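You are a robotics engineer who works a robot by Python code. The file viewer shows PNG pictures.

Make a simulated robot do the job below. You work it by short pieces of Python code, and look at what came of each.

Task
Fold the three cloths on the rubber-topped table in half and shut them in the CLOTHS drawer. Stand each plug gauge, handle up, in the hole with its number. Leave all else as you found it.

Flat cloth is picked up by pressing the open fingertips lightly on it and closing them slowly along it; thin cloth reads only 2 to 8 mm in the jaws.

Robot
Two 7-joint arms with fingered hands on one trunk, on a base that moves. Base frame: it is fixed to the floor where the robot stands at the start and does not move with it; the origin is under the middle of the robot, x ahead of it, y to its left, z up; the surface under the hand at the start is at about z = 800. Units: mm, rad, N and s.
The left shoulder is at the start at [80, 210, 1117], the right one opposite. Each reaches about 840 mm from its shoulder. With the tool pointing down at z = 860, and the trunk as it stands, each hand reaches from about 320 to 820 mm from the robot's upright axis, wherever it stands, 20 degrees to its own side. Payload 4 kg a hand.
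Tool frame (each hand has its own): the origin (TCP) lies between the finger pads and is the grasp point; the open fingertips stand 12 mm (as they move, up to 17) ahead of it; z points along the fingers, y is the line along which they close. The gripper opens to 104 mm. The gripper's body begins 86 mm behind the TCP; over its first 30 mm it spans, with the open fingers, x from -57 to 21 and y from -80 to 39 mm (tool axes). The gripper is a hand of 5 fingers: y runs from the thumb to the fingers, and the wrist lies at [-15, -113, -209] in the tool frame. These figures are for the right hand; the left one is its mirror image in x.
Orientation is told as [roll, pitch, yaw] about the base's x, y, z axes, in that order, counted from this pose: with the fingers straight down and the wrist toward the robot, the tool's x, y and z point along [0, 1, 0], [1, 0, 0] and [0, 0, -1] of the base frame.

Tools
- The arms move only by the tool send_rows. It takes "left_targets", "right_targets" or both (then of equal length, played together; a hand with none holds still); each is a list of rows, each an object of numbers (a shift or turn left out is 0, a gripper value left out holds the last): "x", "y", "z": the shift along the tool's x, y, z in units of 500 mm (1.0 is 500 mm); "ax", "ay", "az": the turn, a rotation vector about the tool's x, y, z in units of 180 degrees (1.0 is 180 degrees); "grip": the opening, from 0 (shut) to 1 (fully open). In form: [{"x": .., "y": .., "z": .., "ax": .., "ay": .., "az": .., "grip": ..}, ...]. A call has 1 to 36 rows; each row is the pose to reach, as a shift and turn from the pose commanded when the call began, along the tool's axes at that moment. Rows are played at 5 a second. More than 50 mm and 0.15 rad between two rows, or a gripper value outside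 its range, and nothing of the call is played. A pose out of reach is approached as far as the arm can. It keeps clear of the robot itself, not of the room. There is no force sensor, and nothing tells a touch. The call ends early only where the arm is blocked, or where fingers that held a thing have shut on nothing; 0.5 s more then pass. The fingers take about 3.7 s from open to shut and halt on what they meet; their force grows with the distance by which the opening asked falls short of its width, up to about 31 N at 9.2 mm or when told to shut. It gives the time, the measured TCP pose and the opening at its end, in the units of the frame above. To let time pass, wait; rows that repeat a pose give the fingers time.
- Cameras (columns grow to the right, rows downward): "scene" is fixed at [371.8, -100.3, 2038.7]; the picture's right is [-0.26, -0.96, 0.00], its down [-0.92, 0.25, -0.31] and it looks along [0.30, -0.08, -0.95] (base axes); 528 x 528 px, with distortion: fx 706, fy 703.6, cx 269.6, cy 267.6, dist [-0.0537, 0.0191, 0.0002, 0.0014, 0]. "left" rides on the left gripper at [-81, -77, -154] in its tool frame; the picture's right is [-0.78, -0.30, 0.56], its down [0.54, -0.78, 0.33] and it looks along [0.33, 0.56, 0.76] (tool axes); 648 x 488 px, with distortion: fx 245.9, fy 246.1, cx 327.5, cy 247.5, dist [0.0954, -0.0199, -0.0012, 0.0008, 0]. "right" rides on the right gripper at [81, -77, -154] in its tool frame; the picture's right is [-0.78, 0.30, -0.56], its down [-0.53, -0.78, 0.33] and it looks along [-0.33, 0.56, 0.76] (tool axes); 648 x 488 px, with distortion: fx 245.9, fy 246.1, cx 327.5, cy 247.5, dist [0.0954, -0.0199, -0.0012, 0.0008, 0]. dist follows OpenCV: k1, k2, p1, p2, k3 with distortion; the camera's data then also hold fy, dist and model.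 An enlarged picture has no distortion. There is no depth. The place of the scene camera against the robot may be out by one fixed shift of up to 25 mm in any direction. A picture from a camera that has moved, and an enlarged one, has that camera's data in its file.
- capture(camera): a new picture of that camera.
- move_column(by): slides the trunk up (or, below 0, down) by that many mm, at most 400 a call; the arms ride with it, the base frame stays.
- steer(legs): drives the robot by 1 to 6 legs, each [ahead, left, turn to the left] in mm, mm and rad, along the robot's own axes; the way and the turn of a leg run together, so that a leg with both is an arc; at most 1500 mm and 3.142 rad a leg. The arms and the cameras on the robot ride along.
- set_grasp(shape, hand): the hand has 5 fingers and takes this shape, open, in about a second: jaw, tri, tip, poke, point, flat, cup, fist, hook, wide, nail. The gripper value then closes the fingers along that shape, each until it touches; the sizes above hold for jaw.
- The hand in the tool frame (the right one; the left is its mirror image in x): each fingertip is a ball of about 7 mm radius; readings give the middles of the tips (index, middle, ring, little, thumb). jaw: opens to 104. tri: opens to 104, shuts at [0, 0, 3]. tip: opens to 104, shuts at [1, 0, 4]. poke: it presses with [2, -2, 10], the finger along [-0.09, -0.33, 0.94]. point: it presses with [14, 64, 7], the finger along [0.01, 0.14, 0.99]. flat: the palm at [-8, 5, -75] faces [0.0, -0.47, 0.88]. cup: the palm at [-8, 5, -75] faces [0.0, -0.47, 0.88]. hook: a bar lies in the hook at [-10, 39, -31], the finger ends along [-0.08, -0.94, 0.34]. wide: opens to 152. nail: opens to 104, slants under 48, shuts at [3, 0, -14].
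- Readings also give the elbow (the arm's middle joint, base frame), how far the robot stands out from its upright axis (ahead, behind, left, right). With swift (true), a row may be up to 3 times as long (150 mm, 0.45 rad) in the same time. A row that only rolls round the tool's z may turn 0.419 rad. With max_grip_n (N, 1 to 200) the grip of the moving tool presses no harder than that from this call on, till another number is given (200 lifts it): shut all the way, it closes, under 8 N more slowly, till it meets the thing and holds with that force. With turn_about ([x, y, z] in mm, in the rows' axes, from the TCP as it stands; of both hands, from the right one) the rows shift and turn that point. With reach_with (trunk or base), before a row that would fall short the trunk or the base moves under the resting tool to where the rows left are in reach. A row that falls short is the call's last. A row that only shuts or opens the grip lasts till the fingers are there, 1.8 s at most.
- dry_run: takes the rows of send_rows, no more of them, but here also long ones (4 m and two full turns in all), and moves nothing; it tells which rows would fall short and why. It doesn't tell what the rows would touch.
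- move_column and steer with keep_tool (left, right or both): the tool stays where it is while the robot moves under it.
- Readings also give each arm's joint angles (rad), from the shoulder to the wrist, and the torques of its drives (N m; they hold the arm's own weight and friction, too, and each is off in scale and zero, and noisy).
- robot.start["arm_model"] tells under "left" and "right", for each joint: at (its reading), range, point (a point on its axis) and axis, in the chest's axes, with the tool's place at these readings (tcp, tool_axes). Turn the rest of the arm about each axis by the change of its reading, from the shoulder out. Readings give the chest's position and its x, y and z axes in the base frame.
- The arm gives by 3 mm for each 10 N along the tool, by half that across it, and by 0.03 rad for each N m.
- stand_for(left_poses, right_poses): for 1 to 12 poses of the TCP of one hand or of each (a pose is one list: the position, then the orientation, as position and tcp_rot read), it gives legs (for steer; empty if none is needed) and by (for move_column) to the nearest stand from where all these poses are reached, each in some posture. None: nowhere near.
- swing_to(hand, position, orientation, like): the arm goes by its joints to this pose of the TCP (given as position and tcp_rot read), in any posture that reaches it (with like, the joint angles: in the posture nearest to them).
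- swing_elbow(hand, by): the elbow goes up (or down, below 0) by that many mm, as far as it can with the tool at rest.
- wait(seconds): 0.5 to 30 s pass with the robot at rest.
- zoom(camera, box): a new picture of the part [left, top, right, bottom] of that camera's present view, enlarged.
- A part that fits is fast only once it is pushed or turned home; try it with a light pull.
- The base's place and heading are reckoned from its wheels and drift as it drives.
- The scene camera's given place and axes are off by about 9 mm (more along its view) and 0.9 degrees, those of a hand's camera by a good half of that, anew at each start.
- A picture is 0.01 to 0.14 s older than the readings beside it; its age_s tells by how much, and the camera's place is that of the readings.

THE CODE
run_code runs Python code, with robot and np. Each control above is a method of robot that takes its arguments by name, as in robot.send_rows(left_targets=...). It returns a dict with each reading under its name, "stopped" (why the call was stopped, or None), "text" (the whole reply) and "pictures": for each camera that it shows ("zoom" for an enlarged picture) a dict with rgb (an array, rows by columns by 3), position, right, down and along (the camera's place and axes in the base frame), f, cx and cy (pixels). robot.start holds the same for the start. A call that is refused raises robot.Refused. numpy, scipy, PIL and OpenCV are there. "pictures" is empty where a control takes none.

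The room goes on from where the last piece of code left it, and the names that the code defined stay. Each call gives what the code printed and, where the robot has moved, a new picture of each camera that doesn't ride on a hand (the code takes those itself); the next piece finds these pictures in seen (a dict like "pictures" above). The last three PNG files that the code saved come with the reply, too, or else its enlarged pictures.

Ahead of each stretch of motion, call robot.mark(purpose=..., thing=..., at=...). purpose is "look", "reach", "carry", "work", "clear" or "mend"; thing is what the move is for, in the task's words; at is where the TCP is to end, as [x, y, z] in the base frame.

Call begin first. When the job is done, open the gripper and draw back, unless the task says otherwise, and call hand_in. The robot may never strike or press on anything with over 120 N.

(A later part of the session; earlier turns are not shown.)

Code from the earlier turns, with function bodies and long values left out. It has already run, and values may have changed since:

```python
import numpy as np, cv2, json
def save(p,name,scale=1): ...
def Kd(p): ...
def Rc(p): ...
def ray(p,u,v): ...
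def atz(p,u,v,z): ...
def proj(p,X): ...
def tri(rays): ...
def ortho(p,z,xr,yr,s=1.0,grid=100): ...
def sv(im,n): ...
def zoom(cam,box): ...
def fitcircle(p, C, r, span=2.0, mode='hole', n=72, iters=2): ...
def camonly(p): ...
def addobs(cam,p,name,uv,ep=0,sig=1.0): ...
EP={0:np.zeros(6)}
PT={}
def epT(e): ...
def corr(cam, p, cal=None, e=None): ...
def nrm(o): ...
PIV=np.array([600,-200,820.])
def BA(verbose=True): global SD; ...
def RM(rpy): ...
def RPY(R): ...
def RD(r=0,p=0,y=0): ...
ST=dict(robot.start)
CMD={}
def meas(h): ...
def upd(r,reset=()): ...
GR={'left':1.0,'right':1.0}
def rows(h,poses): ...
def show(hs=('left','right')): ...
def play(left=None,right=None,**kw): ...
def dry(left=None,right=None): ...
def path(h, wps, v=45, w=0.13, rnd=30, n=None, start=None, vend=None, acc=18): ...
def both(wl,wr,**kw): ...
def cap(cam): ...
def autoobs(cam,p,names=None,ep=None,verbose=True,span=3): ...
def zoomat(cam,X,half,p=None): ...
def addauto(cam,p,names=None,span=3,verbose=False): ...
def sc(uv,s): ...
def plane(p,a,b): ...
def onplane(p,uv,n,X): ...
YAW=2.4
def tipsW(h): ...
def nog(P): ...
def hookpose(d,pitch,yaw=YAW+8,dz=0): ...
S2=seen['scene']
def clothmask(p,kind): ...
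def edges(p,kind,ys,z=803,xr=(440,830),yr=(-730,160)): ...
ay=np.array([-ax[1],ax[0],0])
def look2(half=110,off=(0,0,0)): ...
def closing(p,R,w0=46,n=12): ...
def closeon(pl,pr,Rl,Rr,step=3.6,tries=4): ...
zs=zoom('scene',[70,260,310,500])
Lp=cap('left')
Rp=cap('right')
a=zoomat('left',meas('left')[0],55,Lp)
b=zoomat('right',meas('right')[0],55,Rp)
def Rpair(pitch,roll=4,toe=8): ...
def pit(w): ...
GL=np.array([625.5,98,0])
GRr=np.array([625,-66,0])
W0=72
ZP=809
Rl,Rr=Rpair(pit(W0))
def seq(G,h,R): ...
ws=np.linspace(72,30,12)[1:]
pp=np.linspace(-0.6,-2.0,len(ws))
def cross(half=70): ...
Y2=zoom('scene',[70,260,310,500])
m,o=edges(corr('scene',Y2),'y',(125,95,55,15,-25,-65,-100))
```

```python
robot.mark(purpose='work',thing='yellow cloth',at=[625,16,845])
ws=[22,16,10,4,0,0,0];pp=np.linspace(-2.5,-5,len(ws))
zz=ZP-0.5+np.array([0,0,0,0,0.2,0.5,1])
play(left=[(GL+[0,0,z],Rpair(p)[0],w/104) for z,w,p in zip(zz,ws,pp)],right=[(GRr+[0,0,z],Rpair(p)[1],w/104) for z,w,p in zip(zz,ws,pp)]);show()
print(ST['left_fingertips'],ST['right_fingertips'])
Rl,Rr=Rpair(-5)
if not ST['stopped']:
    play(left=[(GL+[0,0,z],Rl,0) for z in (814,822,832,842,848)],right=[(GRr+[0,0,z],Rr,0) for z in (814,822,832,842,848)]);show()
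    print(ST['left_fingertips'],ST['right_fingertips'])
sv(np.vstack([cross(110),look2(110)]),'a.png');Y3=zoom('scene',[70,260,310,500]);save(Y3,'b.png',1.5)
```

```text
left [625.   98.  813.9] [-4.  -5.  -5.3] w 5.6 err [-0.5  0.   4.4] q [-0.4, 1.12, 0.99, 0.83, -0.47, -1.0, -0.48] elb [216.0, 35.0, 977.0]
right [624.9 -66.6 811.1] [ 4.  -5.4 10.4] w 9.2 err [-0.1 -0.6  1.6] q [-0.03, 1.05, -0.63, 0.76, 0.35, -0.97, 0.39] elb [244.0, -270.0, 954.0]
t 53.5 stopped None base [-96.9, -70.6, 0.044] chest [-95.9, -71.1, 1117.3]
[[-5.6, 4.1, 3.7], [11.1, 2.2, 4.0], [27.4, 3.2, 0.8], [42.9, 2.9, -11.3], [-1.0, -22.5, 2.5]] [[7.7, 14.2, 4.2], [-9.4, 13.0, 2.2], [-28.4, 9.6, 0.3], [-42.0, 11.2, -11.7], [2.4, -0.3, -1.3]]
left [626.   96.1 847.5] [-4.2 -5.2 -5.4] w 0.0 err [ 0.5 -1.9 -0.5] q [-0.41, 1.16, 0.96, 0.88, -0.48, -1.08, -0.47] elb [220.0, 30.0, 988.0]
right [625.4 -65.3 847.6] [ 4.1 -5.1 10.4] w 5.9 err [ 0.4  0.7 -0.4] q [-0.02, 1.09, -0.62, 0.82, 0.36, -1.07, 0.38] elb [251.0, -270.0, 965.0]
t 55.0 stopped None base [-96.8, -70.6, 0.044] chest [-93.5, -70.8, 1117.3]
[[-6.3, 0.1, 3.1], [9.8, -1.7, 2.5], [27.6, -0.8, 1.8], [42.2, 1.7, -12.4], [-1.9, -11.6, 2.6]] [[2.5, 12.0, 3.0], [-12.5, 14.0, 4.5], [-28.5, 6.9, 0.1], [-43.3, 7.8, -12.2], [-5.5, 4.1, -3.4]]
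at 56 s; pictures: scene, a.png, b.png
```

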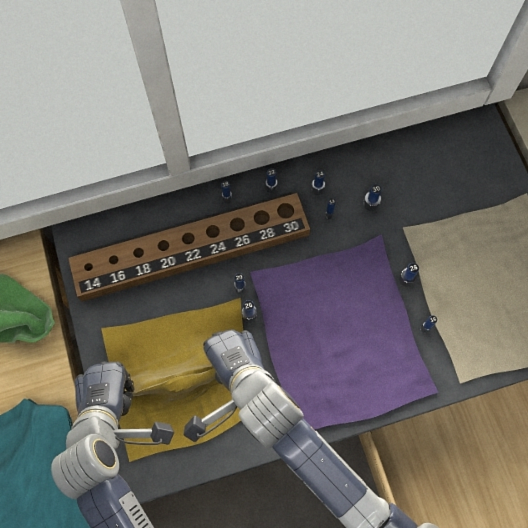

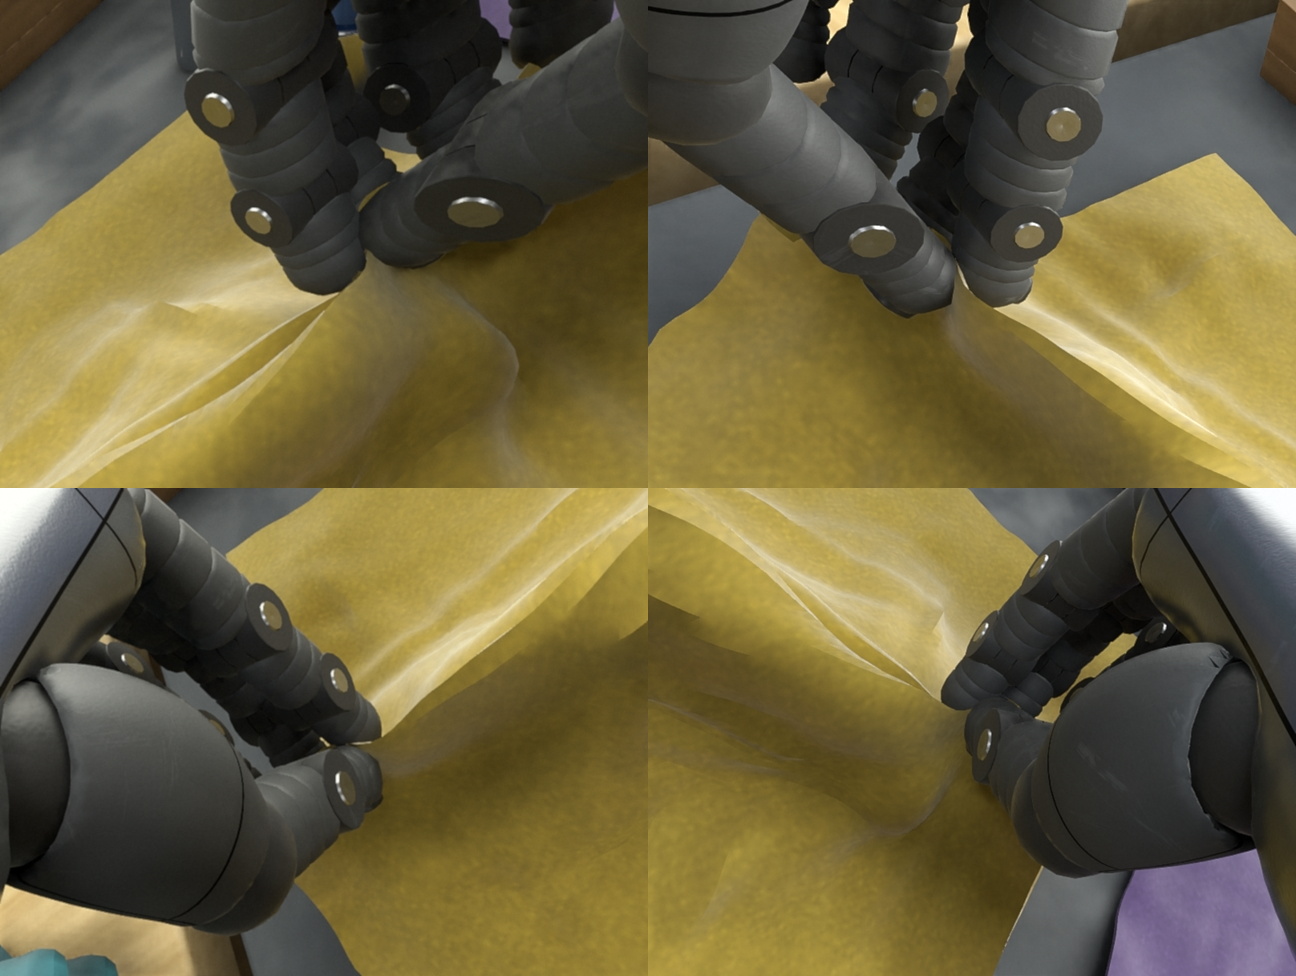

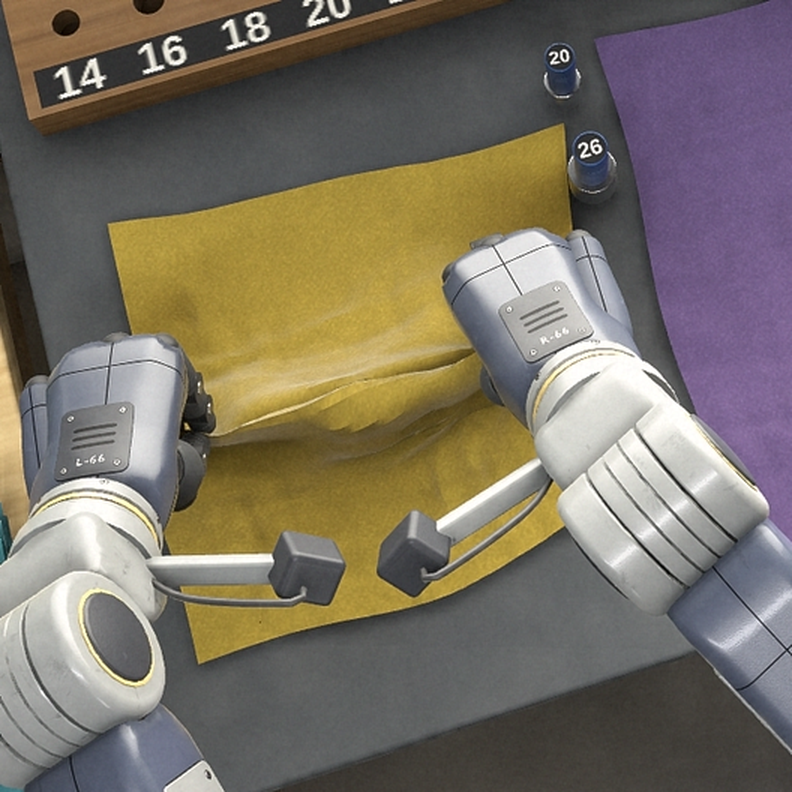

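```python
robot.mark(purpose='work',thing='yellow cloth',at=[590,28,995])
Pl,Pr=both([(GL+[-3,12,885],Rl,0),(GL+[-15,14,960],Rl,0),(GL+[-40,14,995],Rl,0)],[(GRr+[-3,12,885],Rr,0),(GRr+[-15,14,960],Rr,0),(GRr+[-40,14,995],Rr,0)],v=22,acc=6,rnd=20)
play(left=Pl,right=Pr);show();print(ST['left_fingertips'],ST['right_fingertips'])
Lp=cap('left');Rp=cap('right');sv(np.hstack([Lp['rgb'],Rp['rgb']]),'a.png');Y4=zoom('scene',[50,260,310,520]);save(Y4,'b.png',1.5)
```

```text
left [585.6 111.2 993.8] [-4.2 -5.1 -5.4] w 0.0 err [ 0.1 -0.8 -1.2] q [-0.46, 1.37, 0.9, 1.13, -0.6, -1.45, -0.5] elb [233.0, 11.0, 1045.0]
right [585.2 -51.3 995.2] [ 4.1 -5.1 10.4] w 5.9 err [0.2 0.7 0.2] q [-0.03, 1.29, -0.59, 1.03, 0.41, -1.45, 0.45] elb [275.0, -267.0, 1018.0]
t 59.0 stopped None base [-96.8, -70.5, 0.044] chest [-93.5, -70.6, 1117.3]
[[-7.1, 0.3, 3.6], [9.8, -1.7, 2.5], [27.6, -0.8, 1.8], [42.2, 1.7, -12.4], [-1.9, -11.6, 2.6]] [[1.7, 12.1, 3.5], [-12.5, 14.0, 4.5], [-28.5, 6.9, 0.1], [-43.3, 7.8, -12.2], [-5.1, 3.8, -3.2]]
at 59 s; pictures: scene, a.png, b.png
```

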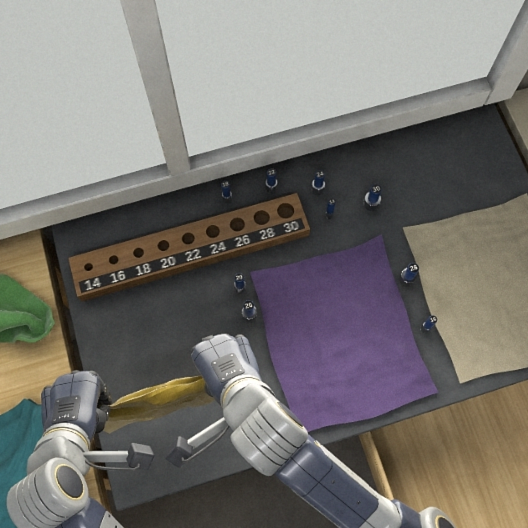

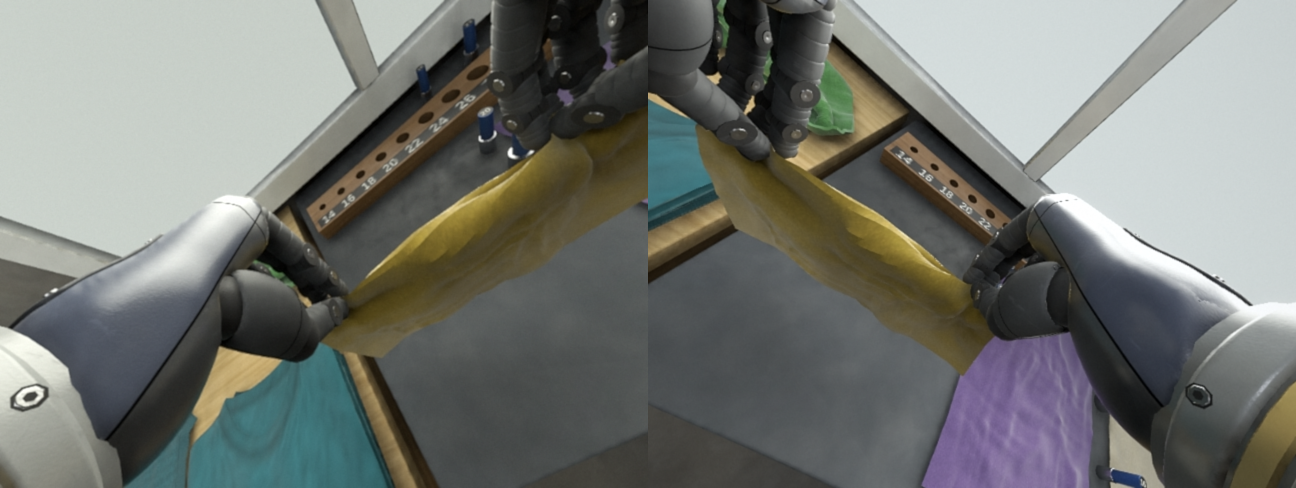

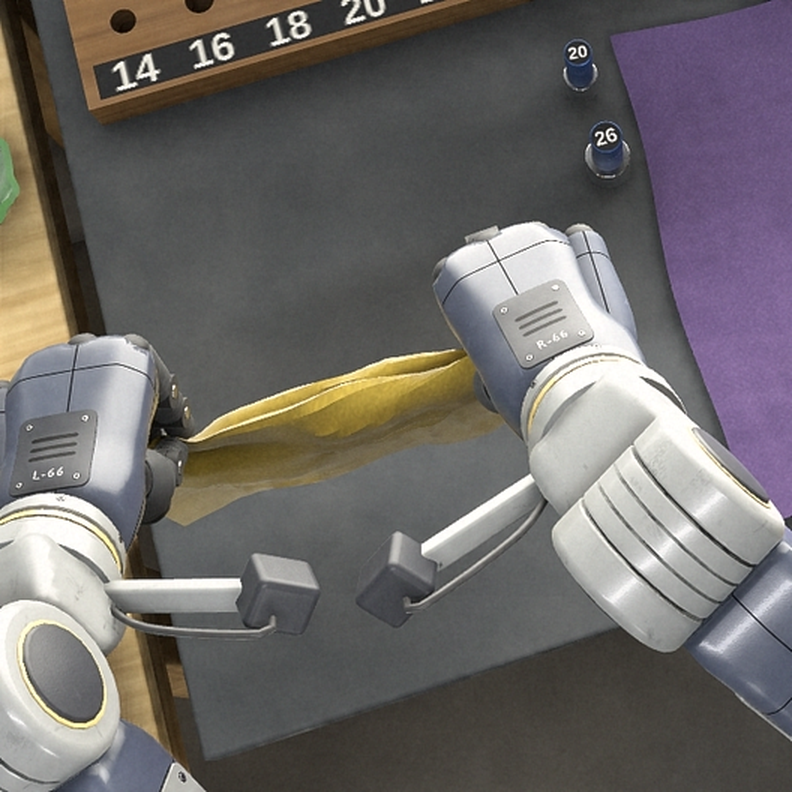

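```python
ql=corr('left',Lp,e=EP[1]);qr=corr('right',Rp,e=EP[1]);qs=corr('scene',Y4)
print('near-left corner',tri([ray(ql,383,357),ray(qr,737-648,228),ray(qs,*sc((183,526),1.5))]))
for z in (840,855,870): print(z,'near-right corner',atz(qr,963-648,375,z))
B=np.array(ST['robot x, y, heading'])
for x in (300,250,200,160,130):
    R=RD(0,0,90);print(x,dry(right=[([B[0]+450,B[1]-350,900],RD(0,0,45),None),([B[0]+400,B[1]-100,760],R,None),([B[0]+x,B[1]+10,720],R,None)],left=[([B[0]+500,B[1]+350,1000],RD(),None)]*3)['text'].split('\n')[0])
```

```text
near-left corner (array([561.3, 129.5, 882. ]), [1.2, 3.8, 5.0])
840 near-right corner [ 584.8 -141.3  840. ]
855 near-right corner [ 579.8 -134.4  855. ]
870 near-right corner [ 574.8 -127.5  870. ]
300 every row is in reach
250 every row is in reach
200 every row is in reach
160 every row is in reach
130 every row is in reach
at 61 s; pictures: scene
```

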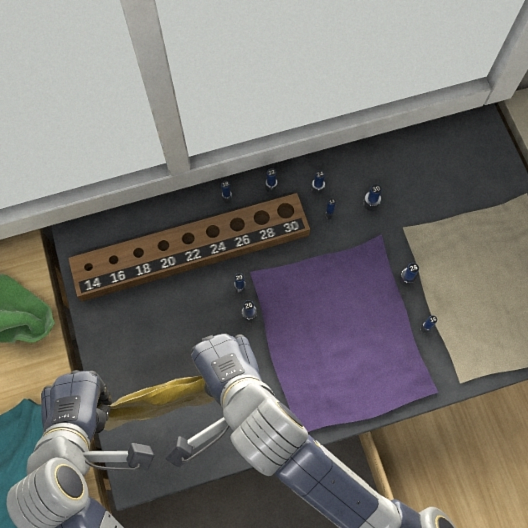

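```python
def pairpose(c,sep,pitch,roll=4,toe=8,g=0):
    Rl,Rr=Rpair(pitch,roll,toe);c=np.array(c,float)
    return (c+ay*sep/2,Rl,g),(c-ay*sep/2,Rr,g)
def pairpath(lst,**kw):
    pp=[pairpose(*a) for a in lst]; return both([a[0] for a in pp],[a[1] for a in pp],**kw)
SEP=163.5
robot.mark(purpose='carry',thing='yellow cloth',at=[410,-478,985])
Pl,Pr=pairpath([([480,-10,995],SEP,-5),([392,-140,985],SEP,-5)],v=35,acc=8,rnd=50)
print(len(Pl),dry(left=Pl,right=Pr)['text'].split('\n')[0])
play(left=Pl,right=Pr);show()
if not ST['stopped']:
    r=upd(robot.steer(legs=[[8,-335,0]]),('left','right'));show()
    EPOCH=2;EP[2]=EP[1].copy()
Lp=cap('left');Rp=cap('right');sv(np.hstack([Lp['rgb'],Rp['rgb']]),'a.png')
```

```text
12 every row is in reach
left [389.7 -60.6 984.9] [-4.  -5.2 -5.4] w 0.0 err [ 1.1 -2.3 -0.1] q [-1.17, 1.07, 0.8, 1.83, -0.8, -1.68, -0.23] elb [70.0, -95.0, 961.0]
right [ 394.6 -222.4  983.4] [ 4.2 -5.2 10.4] w 5.6 err [-0.8 -0.7 -1.6] q [0.47, 0.87, -0.5, 2.03, 0.55, -1.96, 0.35] elb [186.0, -375.0, 910.0]
t 64.0 stopped None base [-96.8, -70.5, 0.044] chest [-95.0, -71.9, 1116.7]
left [ 410.3 -394.5  984.9] [-4.  -5.1 -5.3] w 0.0 err [0. 0. 0.] q [-1.17, 1.07, 0.79, 1.83, -0.8, -1.69, -0.23] elb [92.0, -429.0, 961.0]
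right [ 416.3 -556.5  983.7] [ 4.2 -5.1 10.5] w 5.6 err [0. 0. 0.] q [0.47, 0.87, -0.5, 2.02, 0.55, -1.96, 0.35] elb [208.0, -709.0, 910.0]
t 66.8 stopped None base [-80.4, -402.0, 0.044] chest [-73.7, -406.6, 1116.7]
at 67 s; pictures: scene, a.png
```

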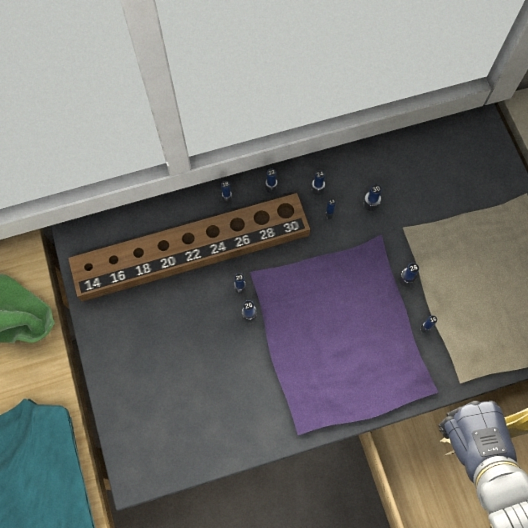

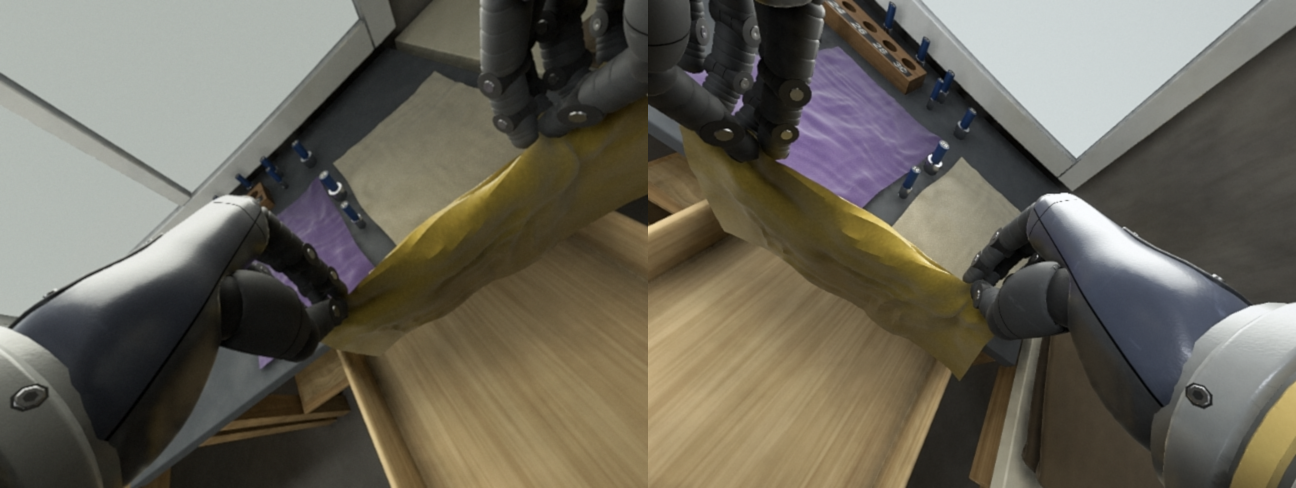

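```python
zr=zoom('right',[160,0,330,128]);print(addauto('right',zr,[k for k in PT if k[0]=='h']+['g24','g30','g14','g22','g18'],span=6,verbose=True))
zr2=zoom('right',[230,110,350,200]);print(addauto('right',zr2,['g28','g16','g30'],span=6,verbose=True))
zl=zoom('left',[270,125,400,230]);print(addauto('left',zl,['g28','g16','g30'],span=6,verbose=True))
BA()
sv(np.hstack([zr['rgb'],zl['rgb']]),'a.png')
sv(np.hstack([ortho(corr('left',Lp,e=EP[2]),670,(200,600),(-720,-250),1.2,50),ortho(corr('right',Rp,e=EP[2]),670,(200,600),(-720,-250),1.2,50)]),'b.png')
def dc(x): return -486+(x-200)*0.042
lay=[([450,dc(450),900],SEP,-5),([450,dc(450),830],SEP,-5),([415,dc(415),803],SEP,-7),([320,dc(320),705],SEP,-12),([293,dc(293),691],SEP,-12)]
Pl,Pr=pairpath(lay,v=22,acc=6,rnd=10);print(len(Pl),dry(left=Pl,right=Pr)['text'])
```

```text
right h24 [-2.1  4.6] 24.91 0.76 True
right h26 [-2.   4.5] 26.99 0.85 True
right h28 [-1.8  4.5] 28.85 0.81 True
right h30 [-1.7  4.4] 30.83 0.75 True
right g24 [-2.5  4.2] 14.21 0.47 False
right g30 [-0.3  4.3] 17.27 0.53 True
right g14 [-0.7  4.5] 11.7 0.51 True
right g22 [-1.2  5. ] 13.18 0.49 False
right g18 [-1.7  5.1] 11.56 0.43 False
['h24', 'h26', 'h28', 'h30', 'g30', 'g14']
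right g28 [-0.9  3.6] 17.46 0.74 True
right g16 [-0.5  3.6] 13.04 0.75 True
right g30 [-0.2  4.4] 17.93 0.44 False
['g28', 'g16']
left g28 [-1.4  3.6] 17.23 0.68 True
left g16 [-1.1  3.4] 12.72 0.64 True
left g30 [-0.2  4.4] 17.52 0.58 True
['g28', 'g16', 'g30']
rms mm 0.39 worst [('left', 'dBL', 1, np.float64(2.3)), ('left', 'pFL', 1, np.float64(1.7)), ('right', 'bNRb', 1, np.float64(1.4)), ('right', 'bNR', 0, np.float64(1.3)), ('right', 'bNRb', 0, np.float64(1.1))]
scene [-19.8   2.2  25.3] [-0.89, 0.08, 0.46] sd [4.  5.  1.1]
left [-0.5  0.9  9. ] [0.13, 0.57, -0.44] sd [1.4 1.2 1.1]
right [0.8 0.3 1.6] [-0.05, -0.35, -0.21] sd [1.5 1.2 1. ]
ep 1 [-0.1 -0.6 -0.1] [0.02, 0.01, -0.02]
ep 2 [ 1.8 -3.9 -0.2] [0.01, 0.01, -0.25]
21 every row is in reach
left fingertips at the last pose, as now bent (base frame): [[291.0, -407.0, 689.0], [290.0, -389.0, 687.0], [292.0, -371.0, 688.0], [294.0, -357.0, 700.0], [279.0, -400.0, 687.0]]
right fingertips at the last pose, as now bent (base frame): [[309.0, -558.0, 690.0], [314.0, -571.0, 688.0], [309.0, -589.0, 691.0], [311.0, -605.0, 702.0], [301.0, -567.0, 694.0]]
at 68 s; pictures: scene, a.png, b.png
```

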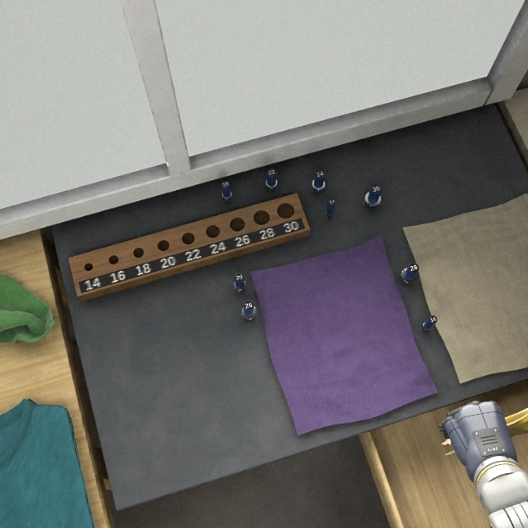

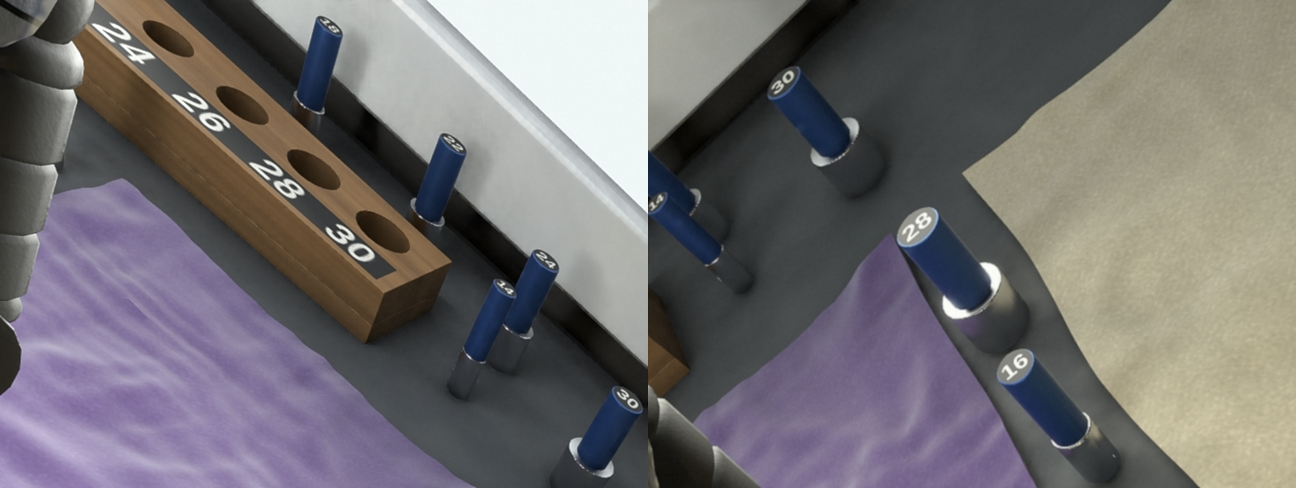

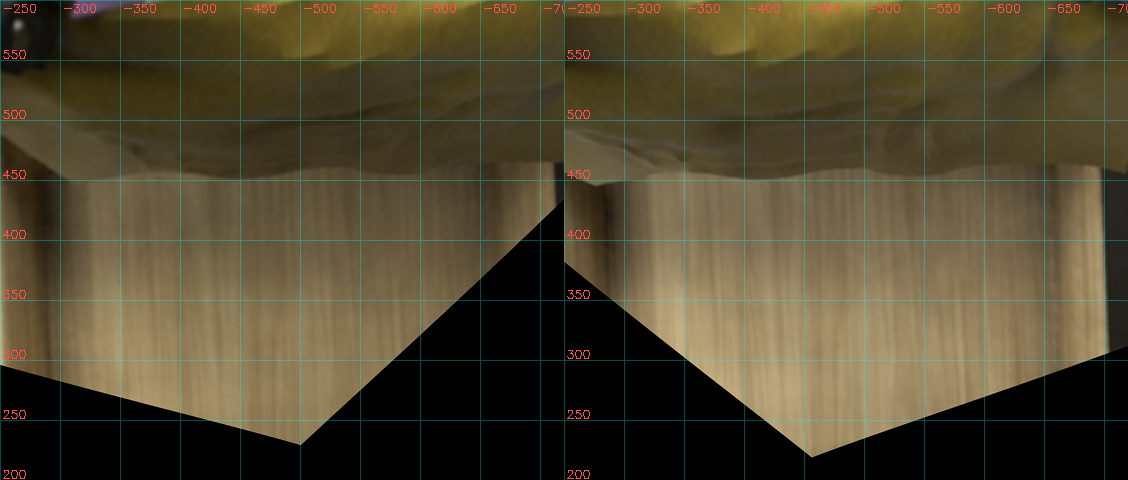

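```python
def toT(X):
    Q,t=epT(EP[EPOCH]);return Q.T@(np.array(X,float)-PIV-t)+PIV
def toW(X):
    Q,t=epT(EP[EPOCH]);return Q@(np.array(X,float)-PIV)+PIV+t
robot.mark(purpose='carry',thing='yellow cloth',at=[293,-480,691])
lay=[(toT(c),s_,p) for c,s_,p in [([448,dc(450),900],SEP,-5),([448,dc(450),830],SEP,-5),([415,dc(415),803],SEP,-7),([320,dc(320),705],SEP,-12),([293,dc(293),691],SEP,-12)]]
Pl,Pr=pairpath(lay,v=22,acc=6,rnd=10)
play(left=Pl,right=Pr);show()
Lp=cap('left');Rp=cap('right');sv(np.hstack([Lp['rgb'],Rp['rgb']]),'a.png');save(zoom('scene',[350,350,528,528]),'b.png',1.5)
```

```text
left [ 289.3 -398.1  692.5] [ -4.3 -12.2  -5.7] w 0.0 err [ 0.3 -0.2  1.3] q [-1.54, -0.25, 0.52, 1.86, -0.55, -1.08, 1.06] elb [-23.0, -102.0, 830.0]
right [ 294.6 -560.7  691.3] [  3.9 -12.   10.4] w 5.3 err [-1.3  0.6  0.1] q [0.44, -0.54, -0.2, 2.04, 0.42, -0.78, -0.62] elb [-144.9, -549.0, 868.0]
t 72.9 stopped None base [-80.4, -402.1, 0.044] chest [-75.6, -404.9, 1116.3]
at 73 s; pictures: scene, a.png, b.png
```

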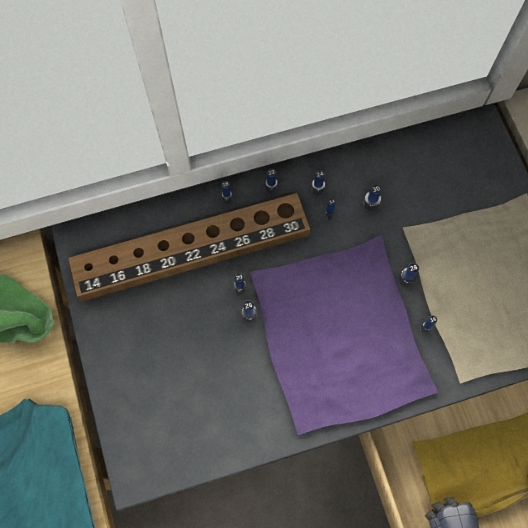

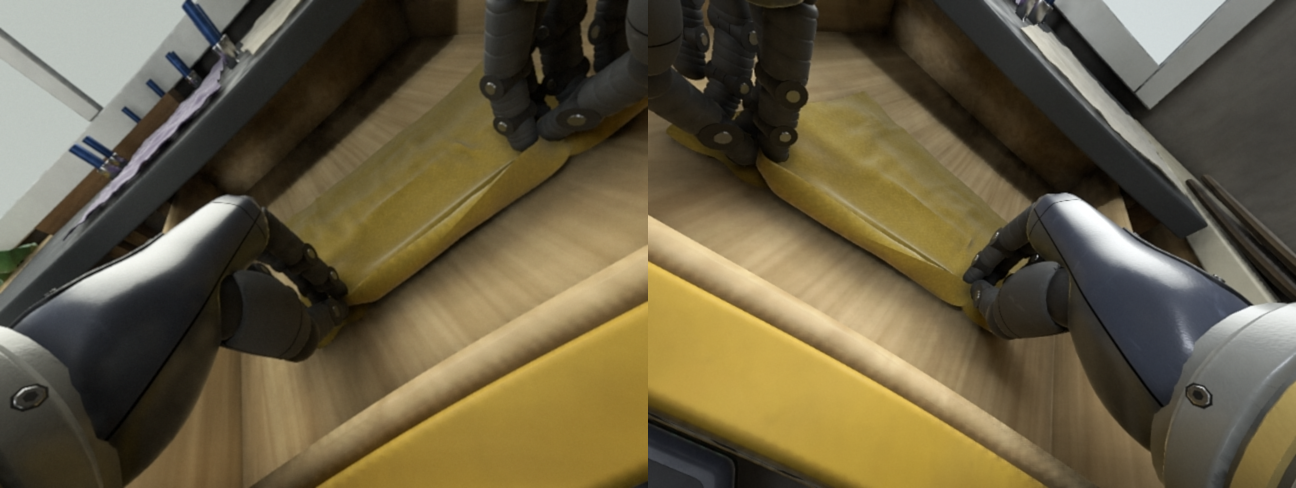

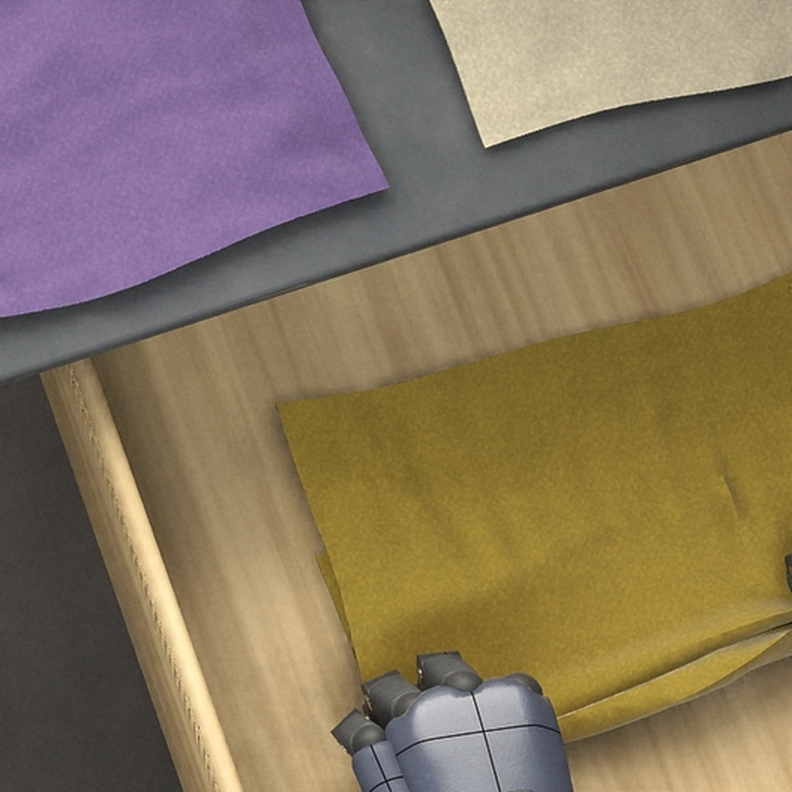

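```python
Z5=zoom('scene',[395,425,483,513]);qs=corr('scene',zoom('scene',[350,350,528,528]))
print([atz(qs,*sc(uv,1.5),673) for uv in ((277,405),(317,555),(355,660),(600,332),(785,278),(700,695))])
a=zoom('right',[10,70,230,235]);b=zoom('right',[270,220,410,360]);c=zoom('left',[440,40,648,200]);d=zoom('left',[250,200,410,370])
sv(np.vstack([np.hstack([a['rgb'],b['rgb']]),np.hstack([c['rgb'],d['rgb']])]),'a.png')
im=cv2.convertScaleAbs(Z5['rgb'],alpha=1.4);sv(cv2.resize(im,None,fx=1.7,fy=1.7,interpolation=cv2.INTER_CUBIC),'b.png')
sv(np.hstack([ortho(corr('left',Lp,e=EP[2]),674,(220,500),(-670,-300),1.7,50),ortho(corr('right',Rp,e=EP[2]),674,(220,500),(-670,-300),1.7,50)]),'c.png')
```

```text
[array([ 429.6, -371.9,  673. ]), array([ 367.3, -368.4,  673. ]), array([ 323.7, -370.1,  673. ]), array([ 423.1, -515.2,  673. ]), array([ 424.1, -600.3,  673. ]), array([ 274.3, -503.1,  673. ])]
at 73 s; pictures: a.png, b.png, c.png
```

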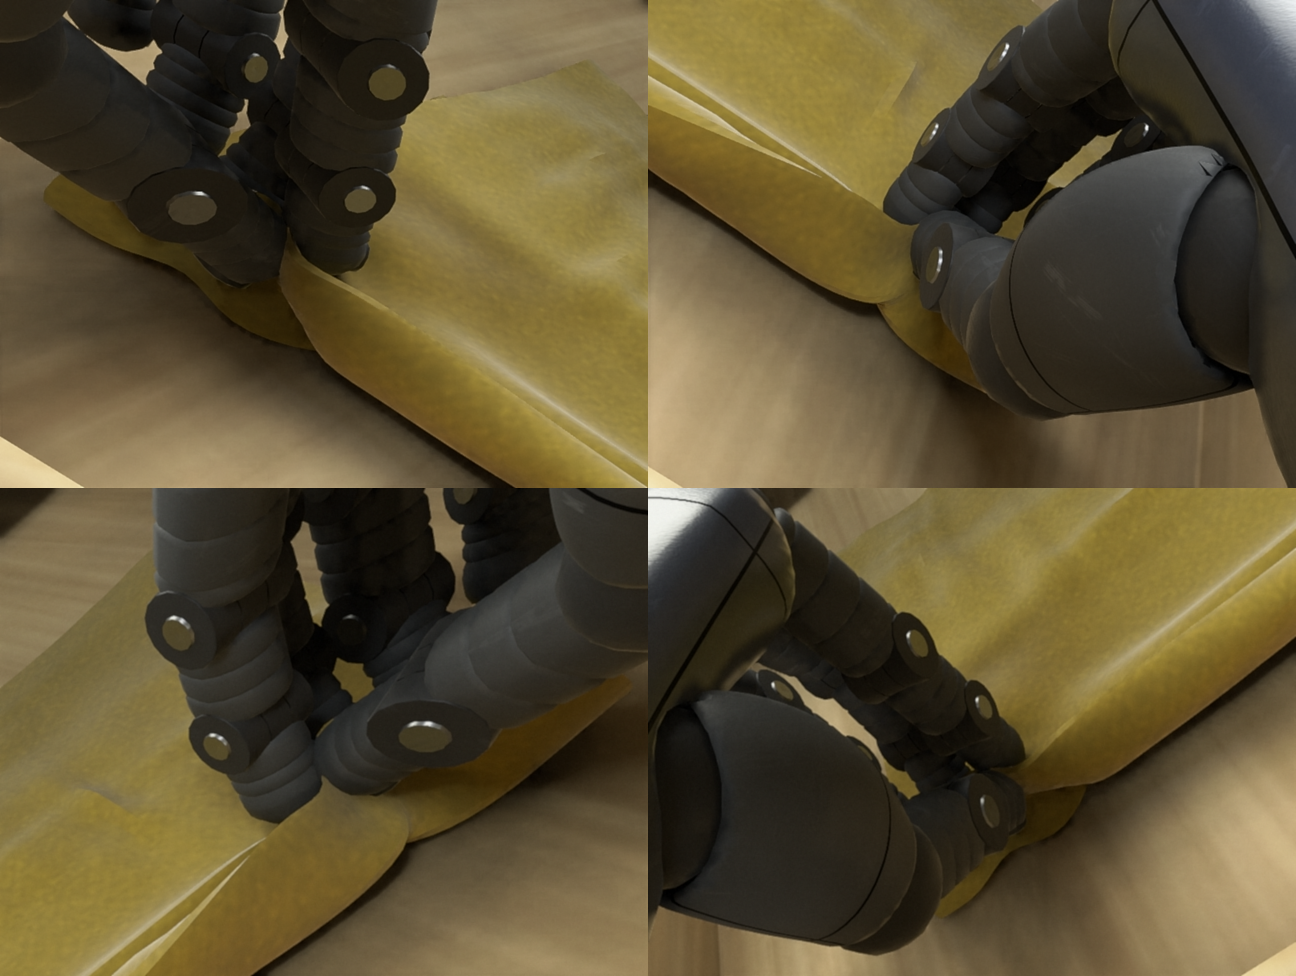

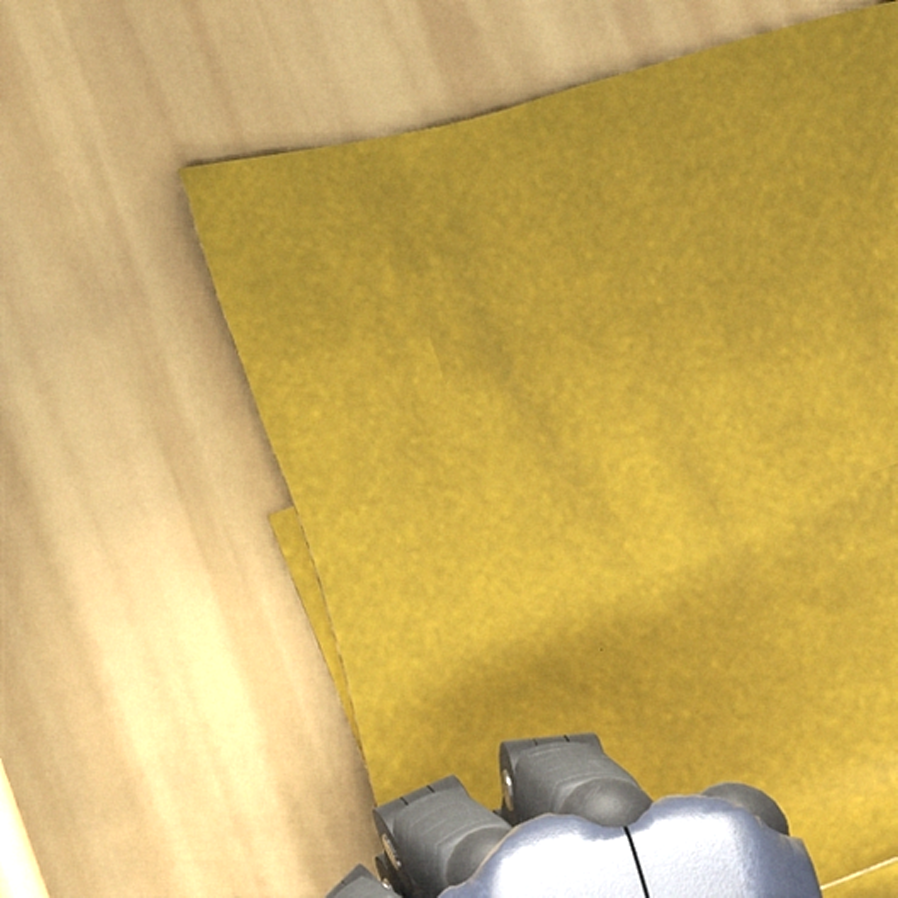

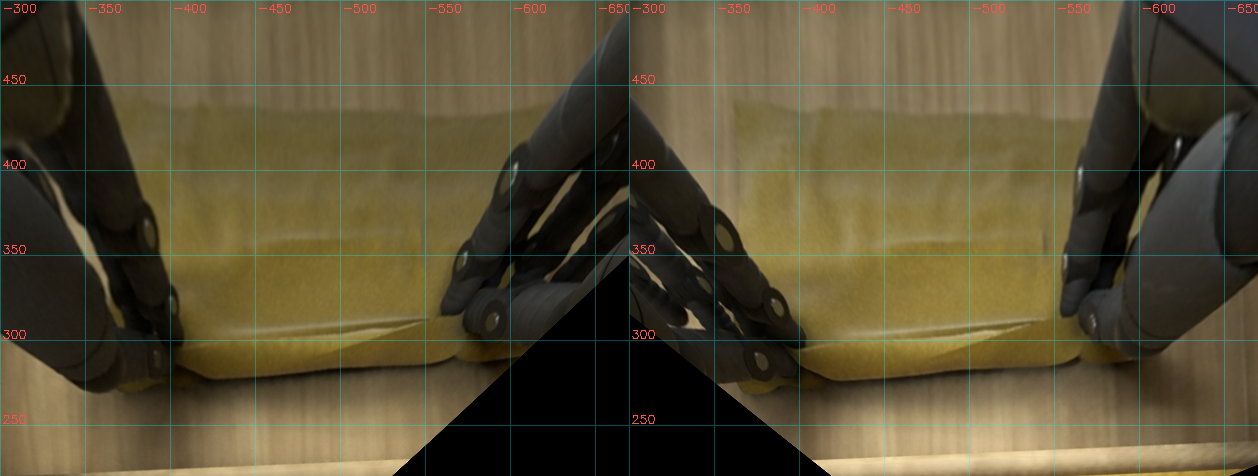

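```python
robot.mark(purpose='mend',thing='yellow cloth',at=[295,-480,800])
def P2(lst): return [(toT([x,dc(x),z]),SEP,p) for x,z,p in lst]
Pl,Pr=pairpath(P2([(300,760,-8),(290,850,-3),(262,850,-3)]),v=25,acc=7,rnd=15)
Pl2,Pr2=pairpath(P2([(300,760,-8)]))
print(dry(left=Pl,right=Pr)['text'].split('\n')[0])
play(left=Pl,right=Pr);show()
Lp=cap('left');Rp=cap('right');sv(np.hstack([Lp['rgb'],Rp['rgb']]),'a.png')
a=zoom('right',[20,110,360,400]);c=zoom('left',[300,110,640,400]);sv(np.hstack([c['rgb'],a['rgb']]),'b.png')
```

```text
every row is in reach
left [ 257.8 -398.8  851. ] [-4.1 -3.3 -5.6] w 0.0 err [-0.2  0.6  0.8] q [-1.45, 0.19, 0.58, 2.24, -0.5, -1.75, 0.47] elb [-10.0, -234.0, 819.0]
right [ 265.1 -561.1  850.2] [ 4.  -3.1 10.3] w 5.3 err [ 0.3  1.6 -0. ] q [0.45, -0.14, -0.38, 2.51, 0.15, -1.7, -0.14] elb [-46.0, -594.0, 822.0]
t 75.5 stopped None base [-80.4, -402.1, 0.044] chest [-75.3, -405.4, 1116.3]
at 76 s; pictures: scene, a.png, b.png
```

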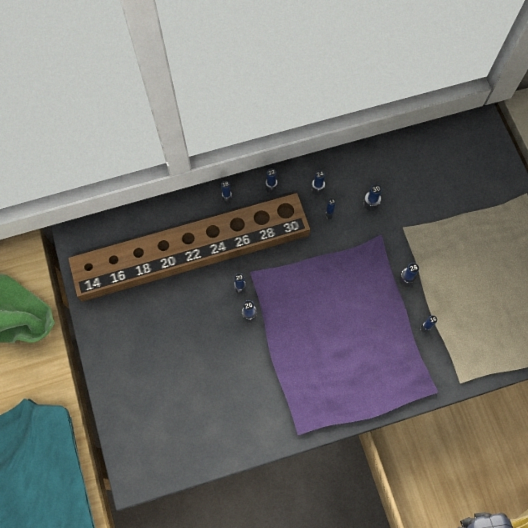

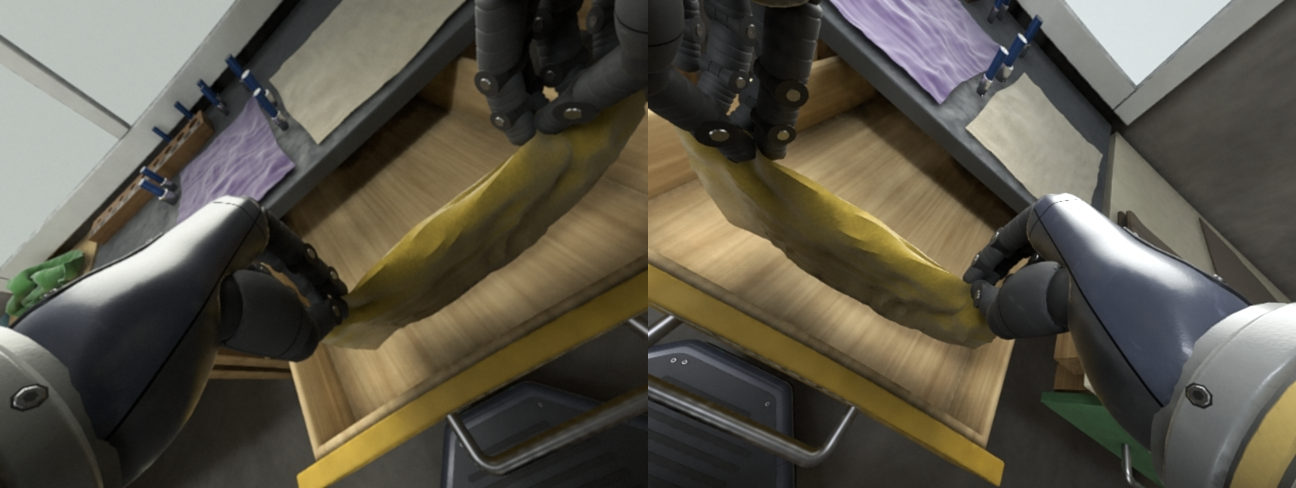

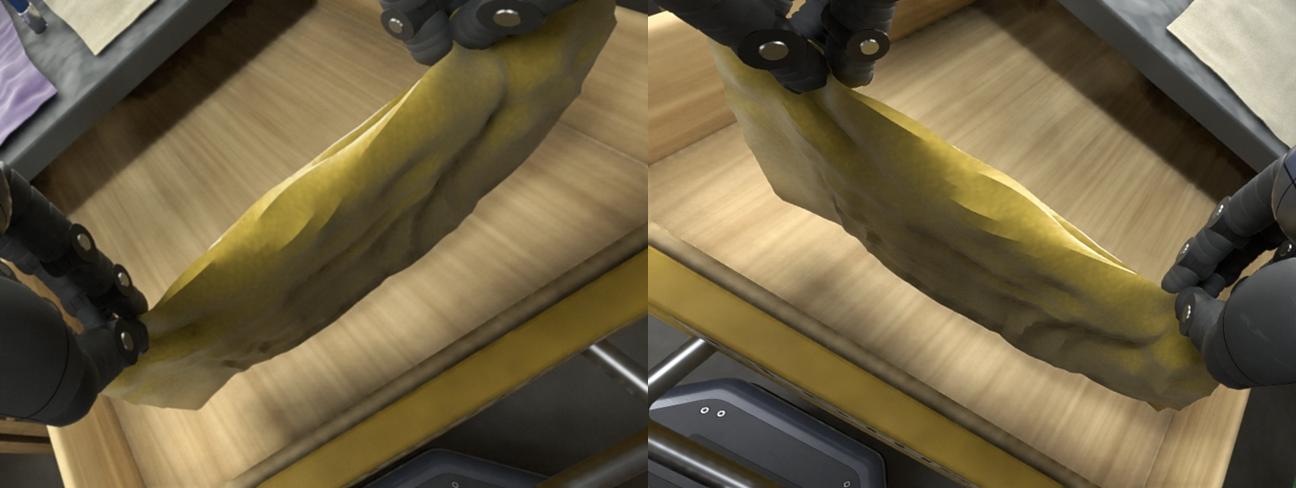

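```python
Pl,Pr=pairpath(P2([(268,828,-3),(300,803,-2),(318,790,-1)]),v=18,acc=7,rnd=8)
play(left=Pl,right=Pr);show()
def lookD():
    global Lp,Rp
    Lp=cap('left');Rp=cap('right')
    a=zoom('right',[20,110,420,440]);c=zoom('left',[230,110,630,440]);sv(np.hstack([c['rgb'],a['rgb']]),'b.png')
    sv(np.hstack([ortho(corr('left',Lp,e=EP[EPOCH]),673,(190,500),(-670,-300),1.7,50),ortho(corr('right',Rp,e=EP[EPOCH]),673,(190,500),(-670,-300),1.7,50)]),'c.png')
lookD()
```

```text
left [ 313.7 -396.5  791. ] [-4.3 -0.9 -5.6] w 0.0 err [-0.3  0.3  0.8] q [-1.38, 0.18, 0.72, 2.01, -0.35, -1.5, 0.41] elb [-10.0, -232.0, 819.0]
right [ 320.8 -558.8  789.8] [ 4.2 -0.9 10.6] w 5.3 err [-0.   1.3 -0.4] q [0.44, -0.1, -0.38, 2.22, 0.15, -1.49, -0.15] elb [-33.0, -600.0, 820.0]
t 79.5 stopped None base [-80.4, -402.1, 0.044] chest [-74.8, -405.4, 1116.6]
at 80 s; pictures: scene, b.png, c.png
```

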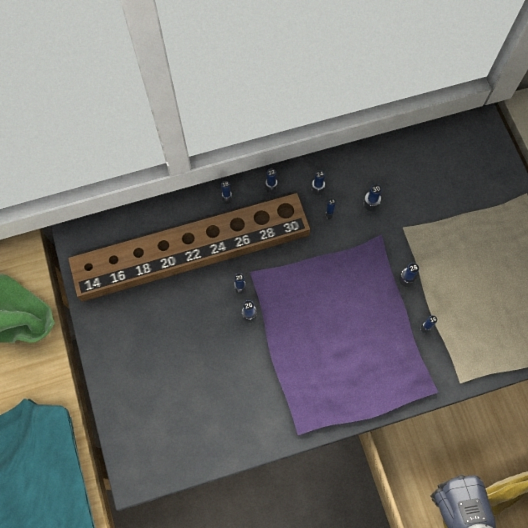

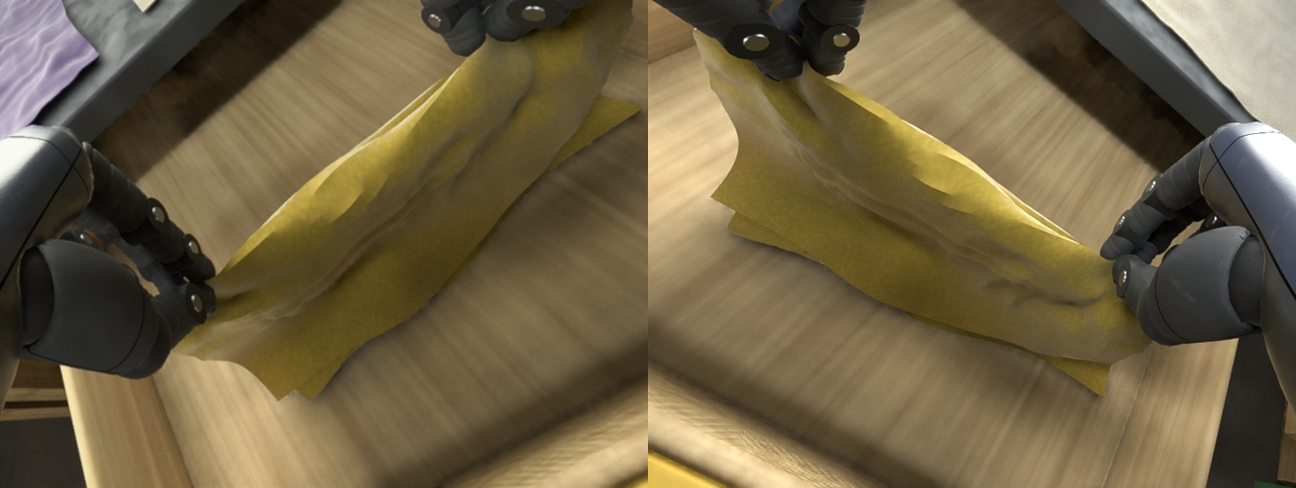

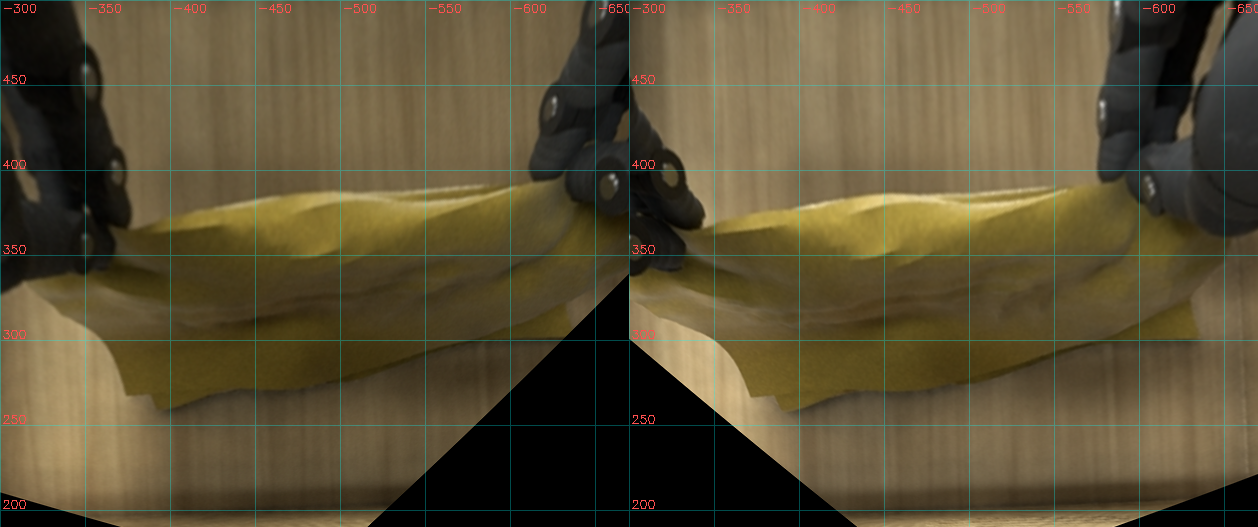

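```python
robot.mark(purpose='carry',thing='yellow cloth',at=[404,-477,692])
Pl,Pr=pairpath(P2([(388,715,-1),(404,692,-1)]),v=18,acc=6,rnd=8)
play(left=Pl,right=Pr);show()
lookD()
robot.mark(purpose='clear',thing='yellow cloth',at=[330,-480,850])
a,b=pairpose(toT([404,dc(404),692]),SEP,-1)
play(left=[(a[0],a[1],30/104)],right=[(b[0],b[1],30/104)]);show()
sv(np.hstack([cap('left')['rgb'],cap('right')['rgb']]),'a.png')
```

```text
left [ 400.1 -393.3  693.7] [-4.3 -1.  -5.7] w 0.0 err [ 0.1 -0.5  1.4] q [-1.18, 0.27, 0.78, 1.57, -0.29, -1.1, 0.28] elb [10.0, -258.0, 824.0]
right [ 406.  -555.3  692. ] [ 4.2 -0.9 10.7] w 5.3 err [-0.8  0.8 -0.3] q [0.4, 0.05, -0.39, 1.74, 0.18, -1.14, -0.15] elb [6.0, -617.0, 816.0]
t 82.1 stopped None base [-80.4, -402.1, 0.044] chest [-74.5, -405.4, 1116.6]
left [ 400.1 -392.3  692. ] [-4.3 -1.  -5.7] w 30.5 err [ 0.1  0.5 -0.3] q [-1.18, 0.27, 0.78, 1.57, -0.29, -1.09, 0.28] elb [8.9, -257.0, 824.0]
right [ 406.7 -555.6  692.2] [ 4.1 -0.9 10.6] w 30.5 err [-0.1  0.5 -0.1] q [0.4, 0.05, -0.39, 1.74, 0.18, -1.14, -0.14] elb [7.0, -617.0, 816.0]
t 83.4 stopped None base [-80.4, -402.1, 0.044] chest [-74.4, -405.4, 1116.6]
at 83 s; pictures: scene, b.png, c.png, a.png
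```

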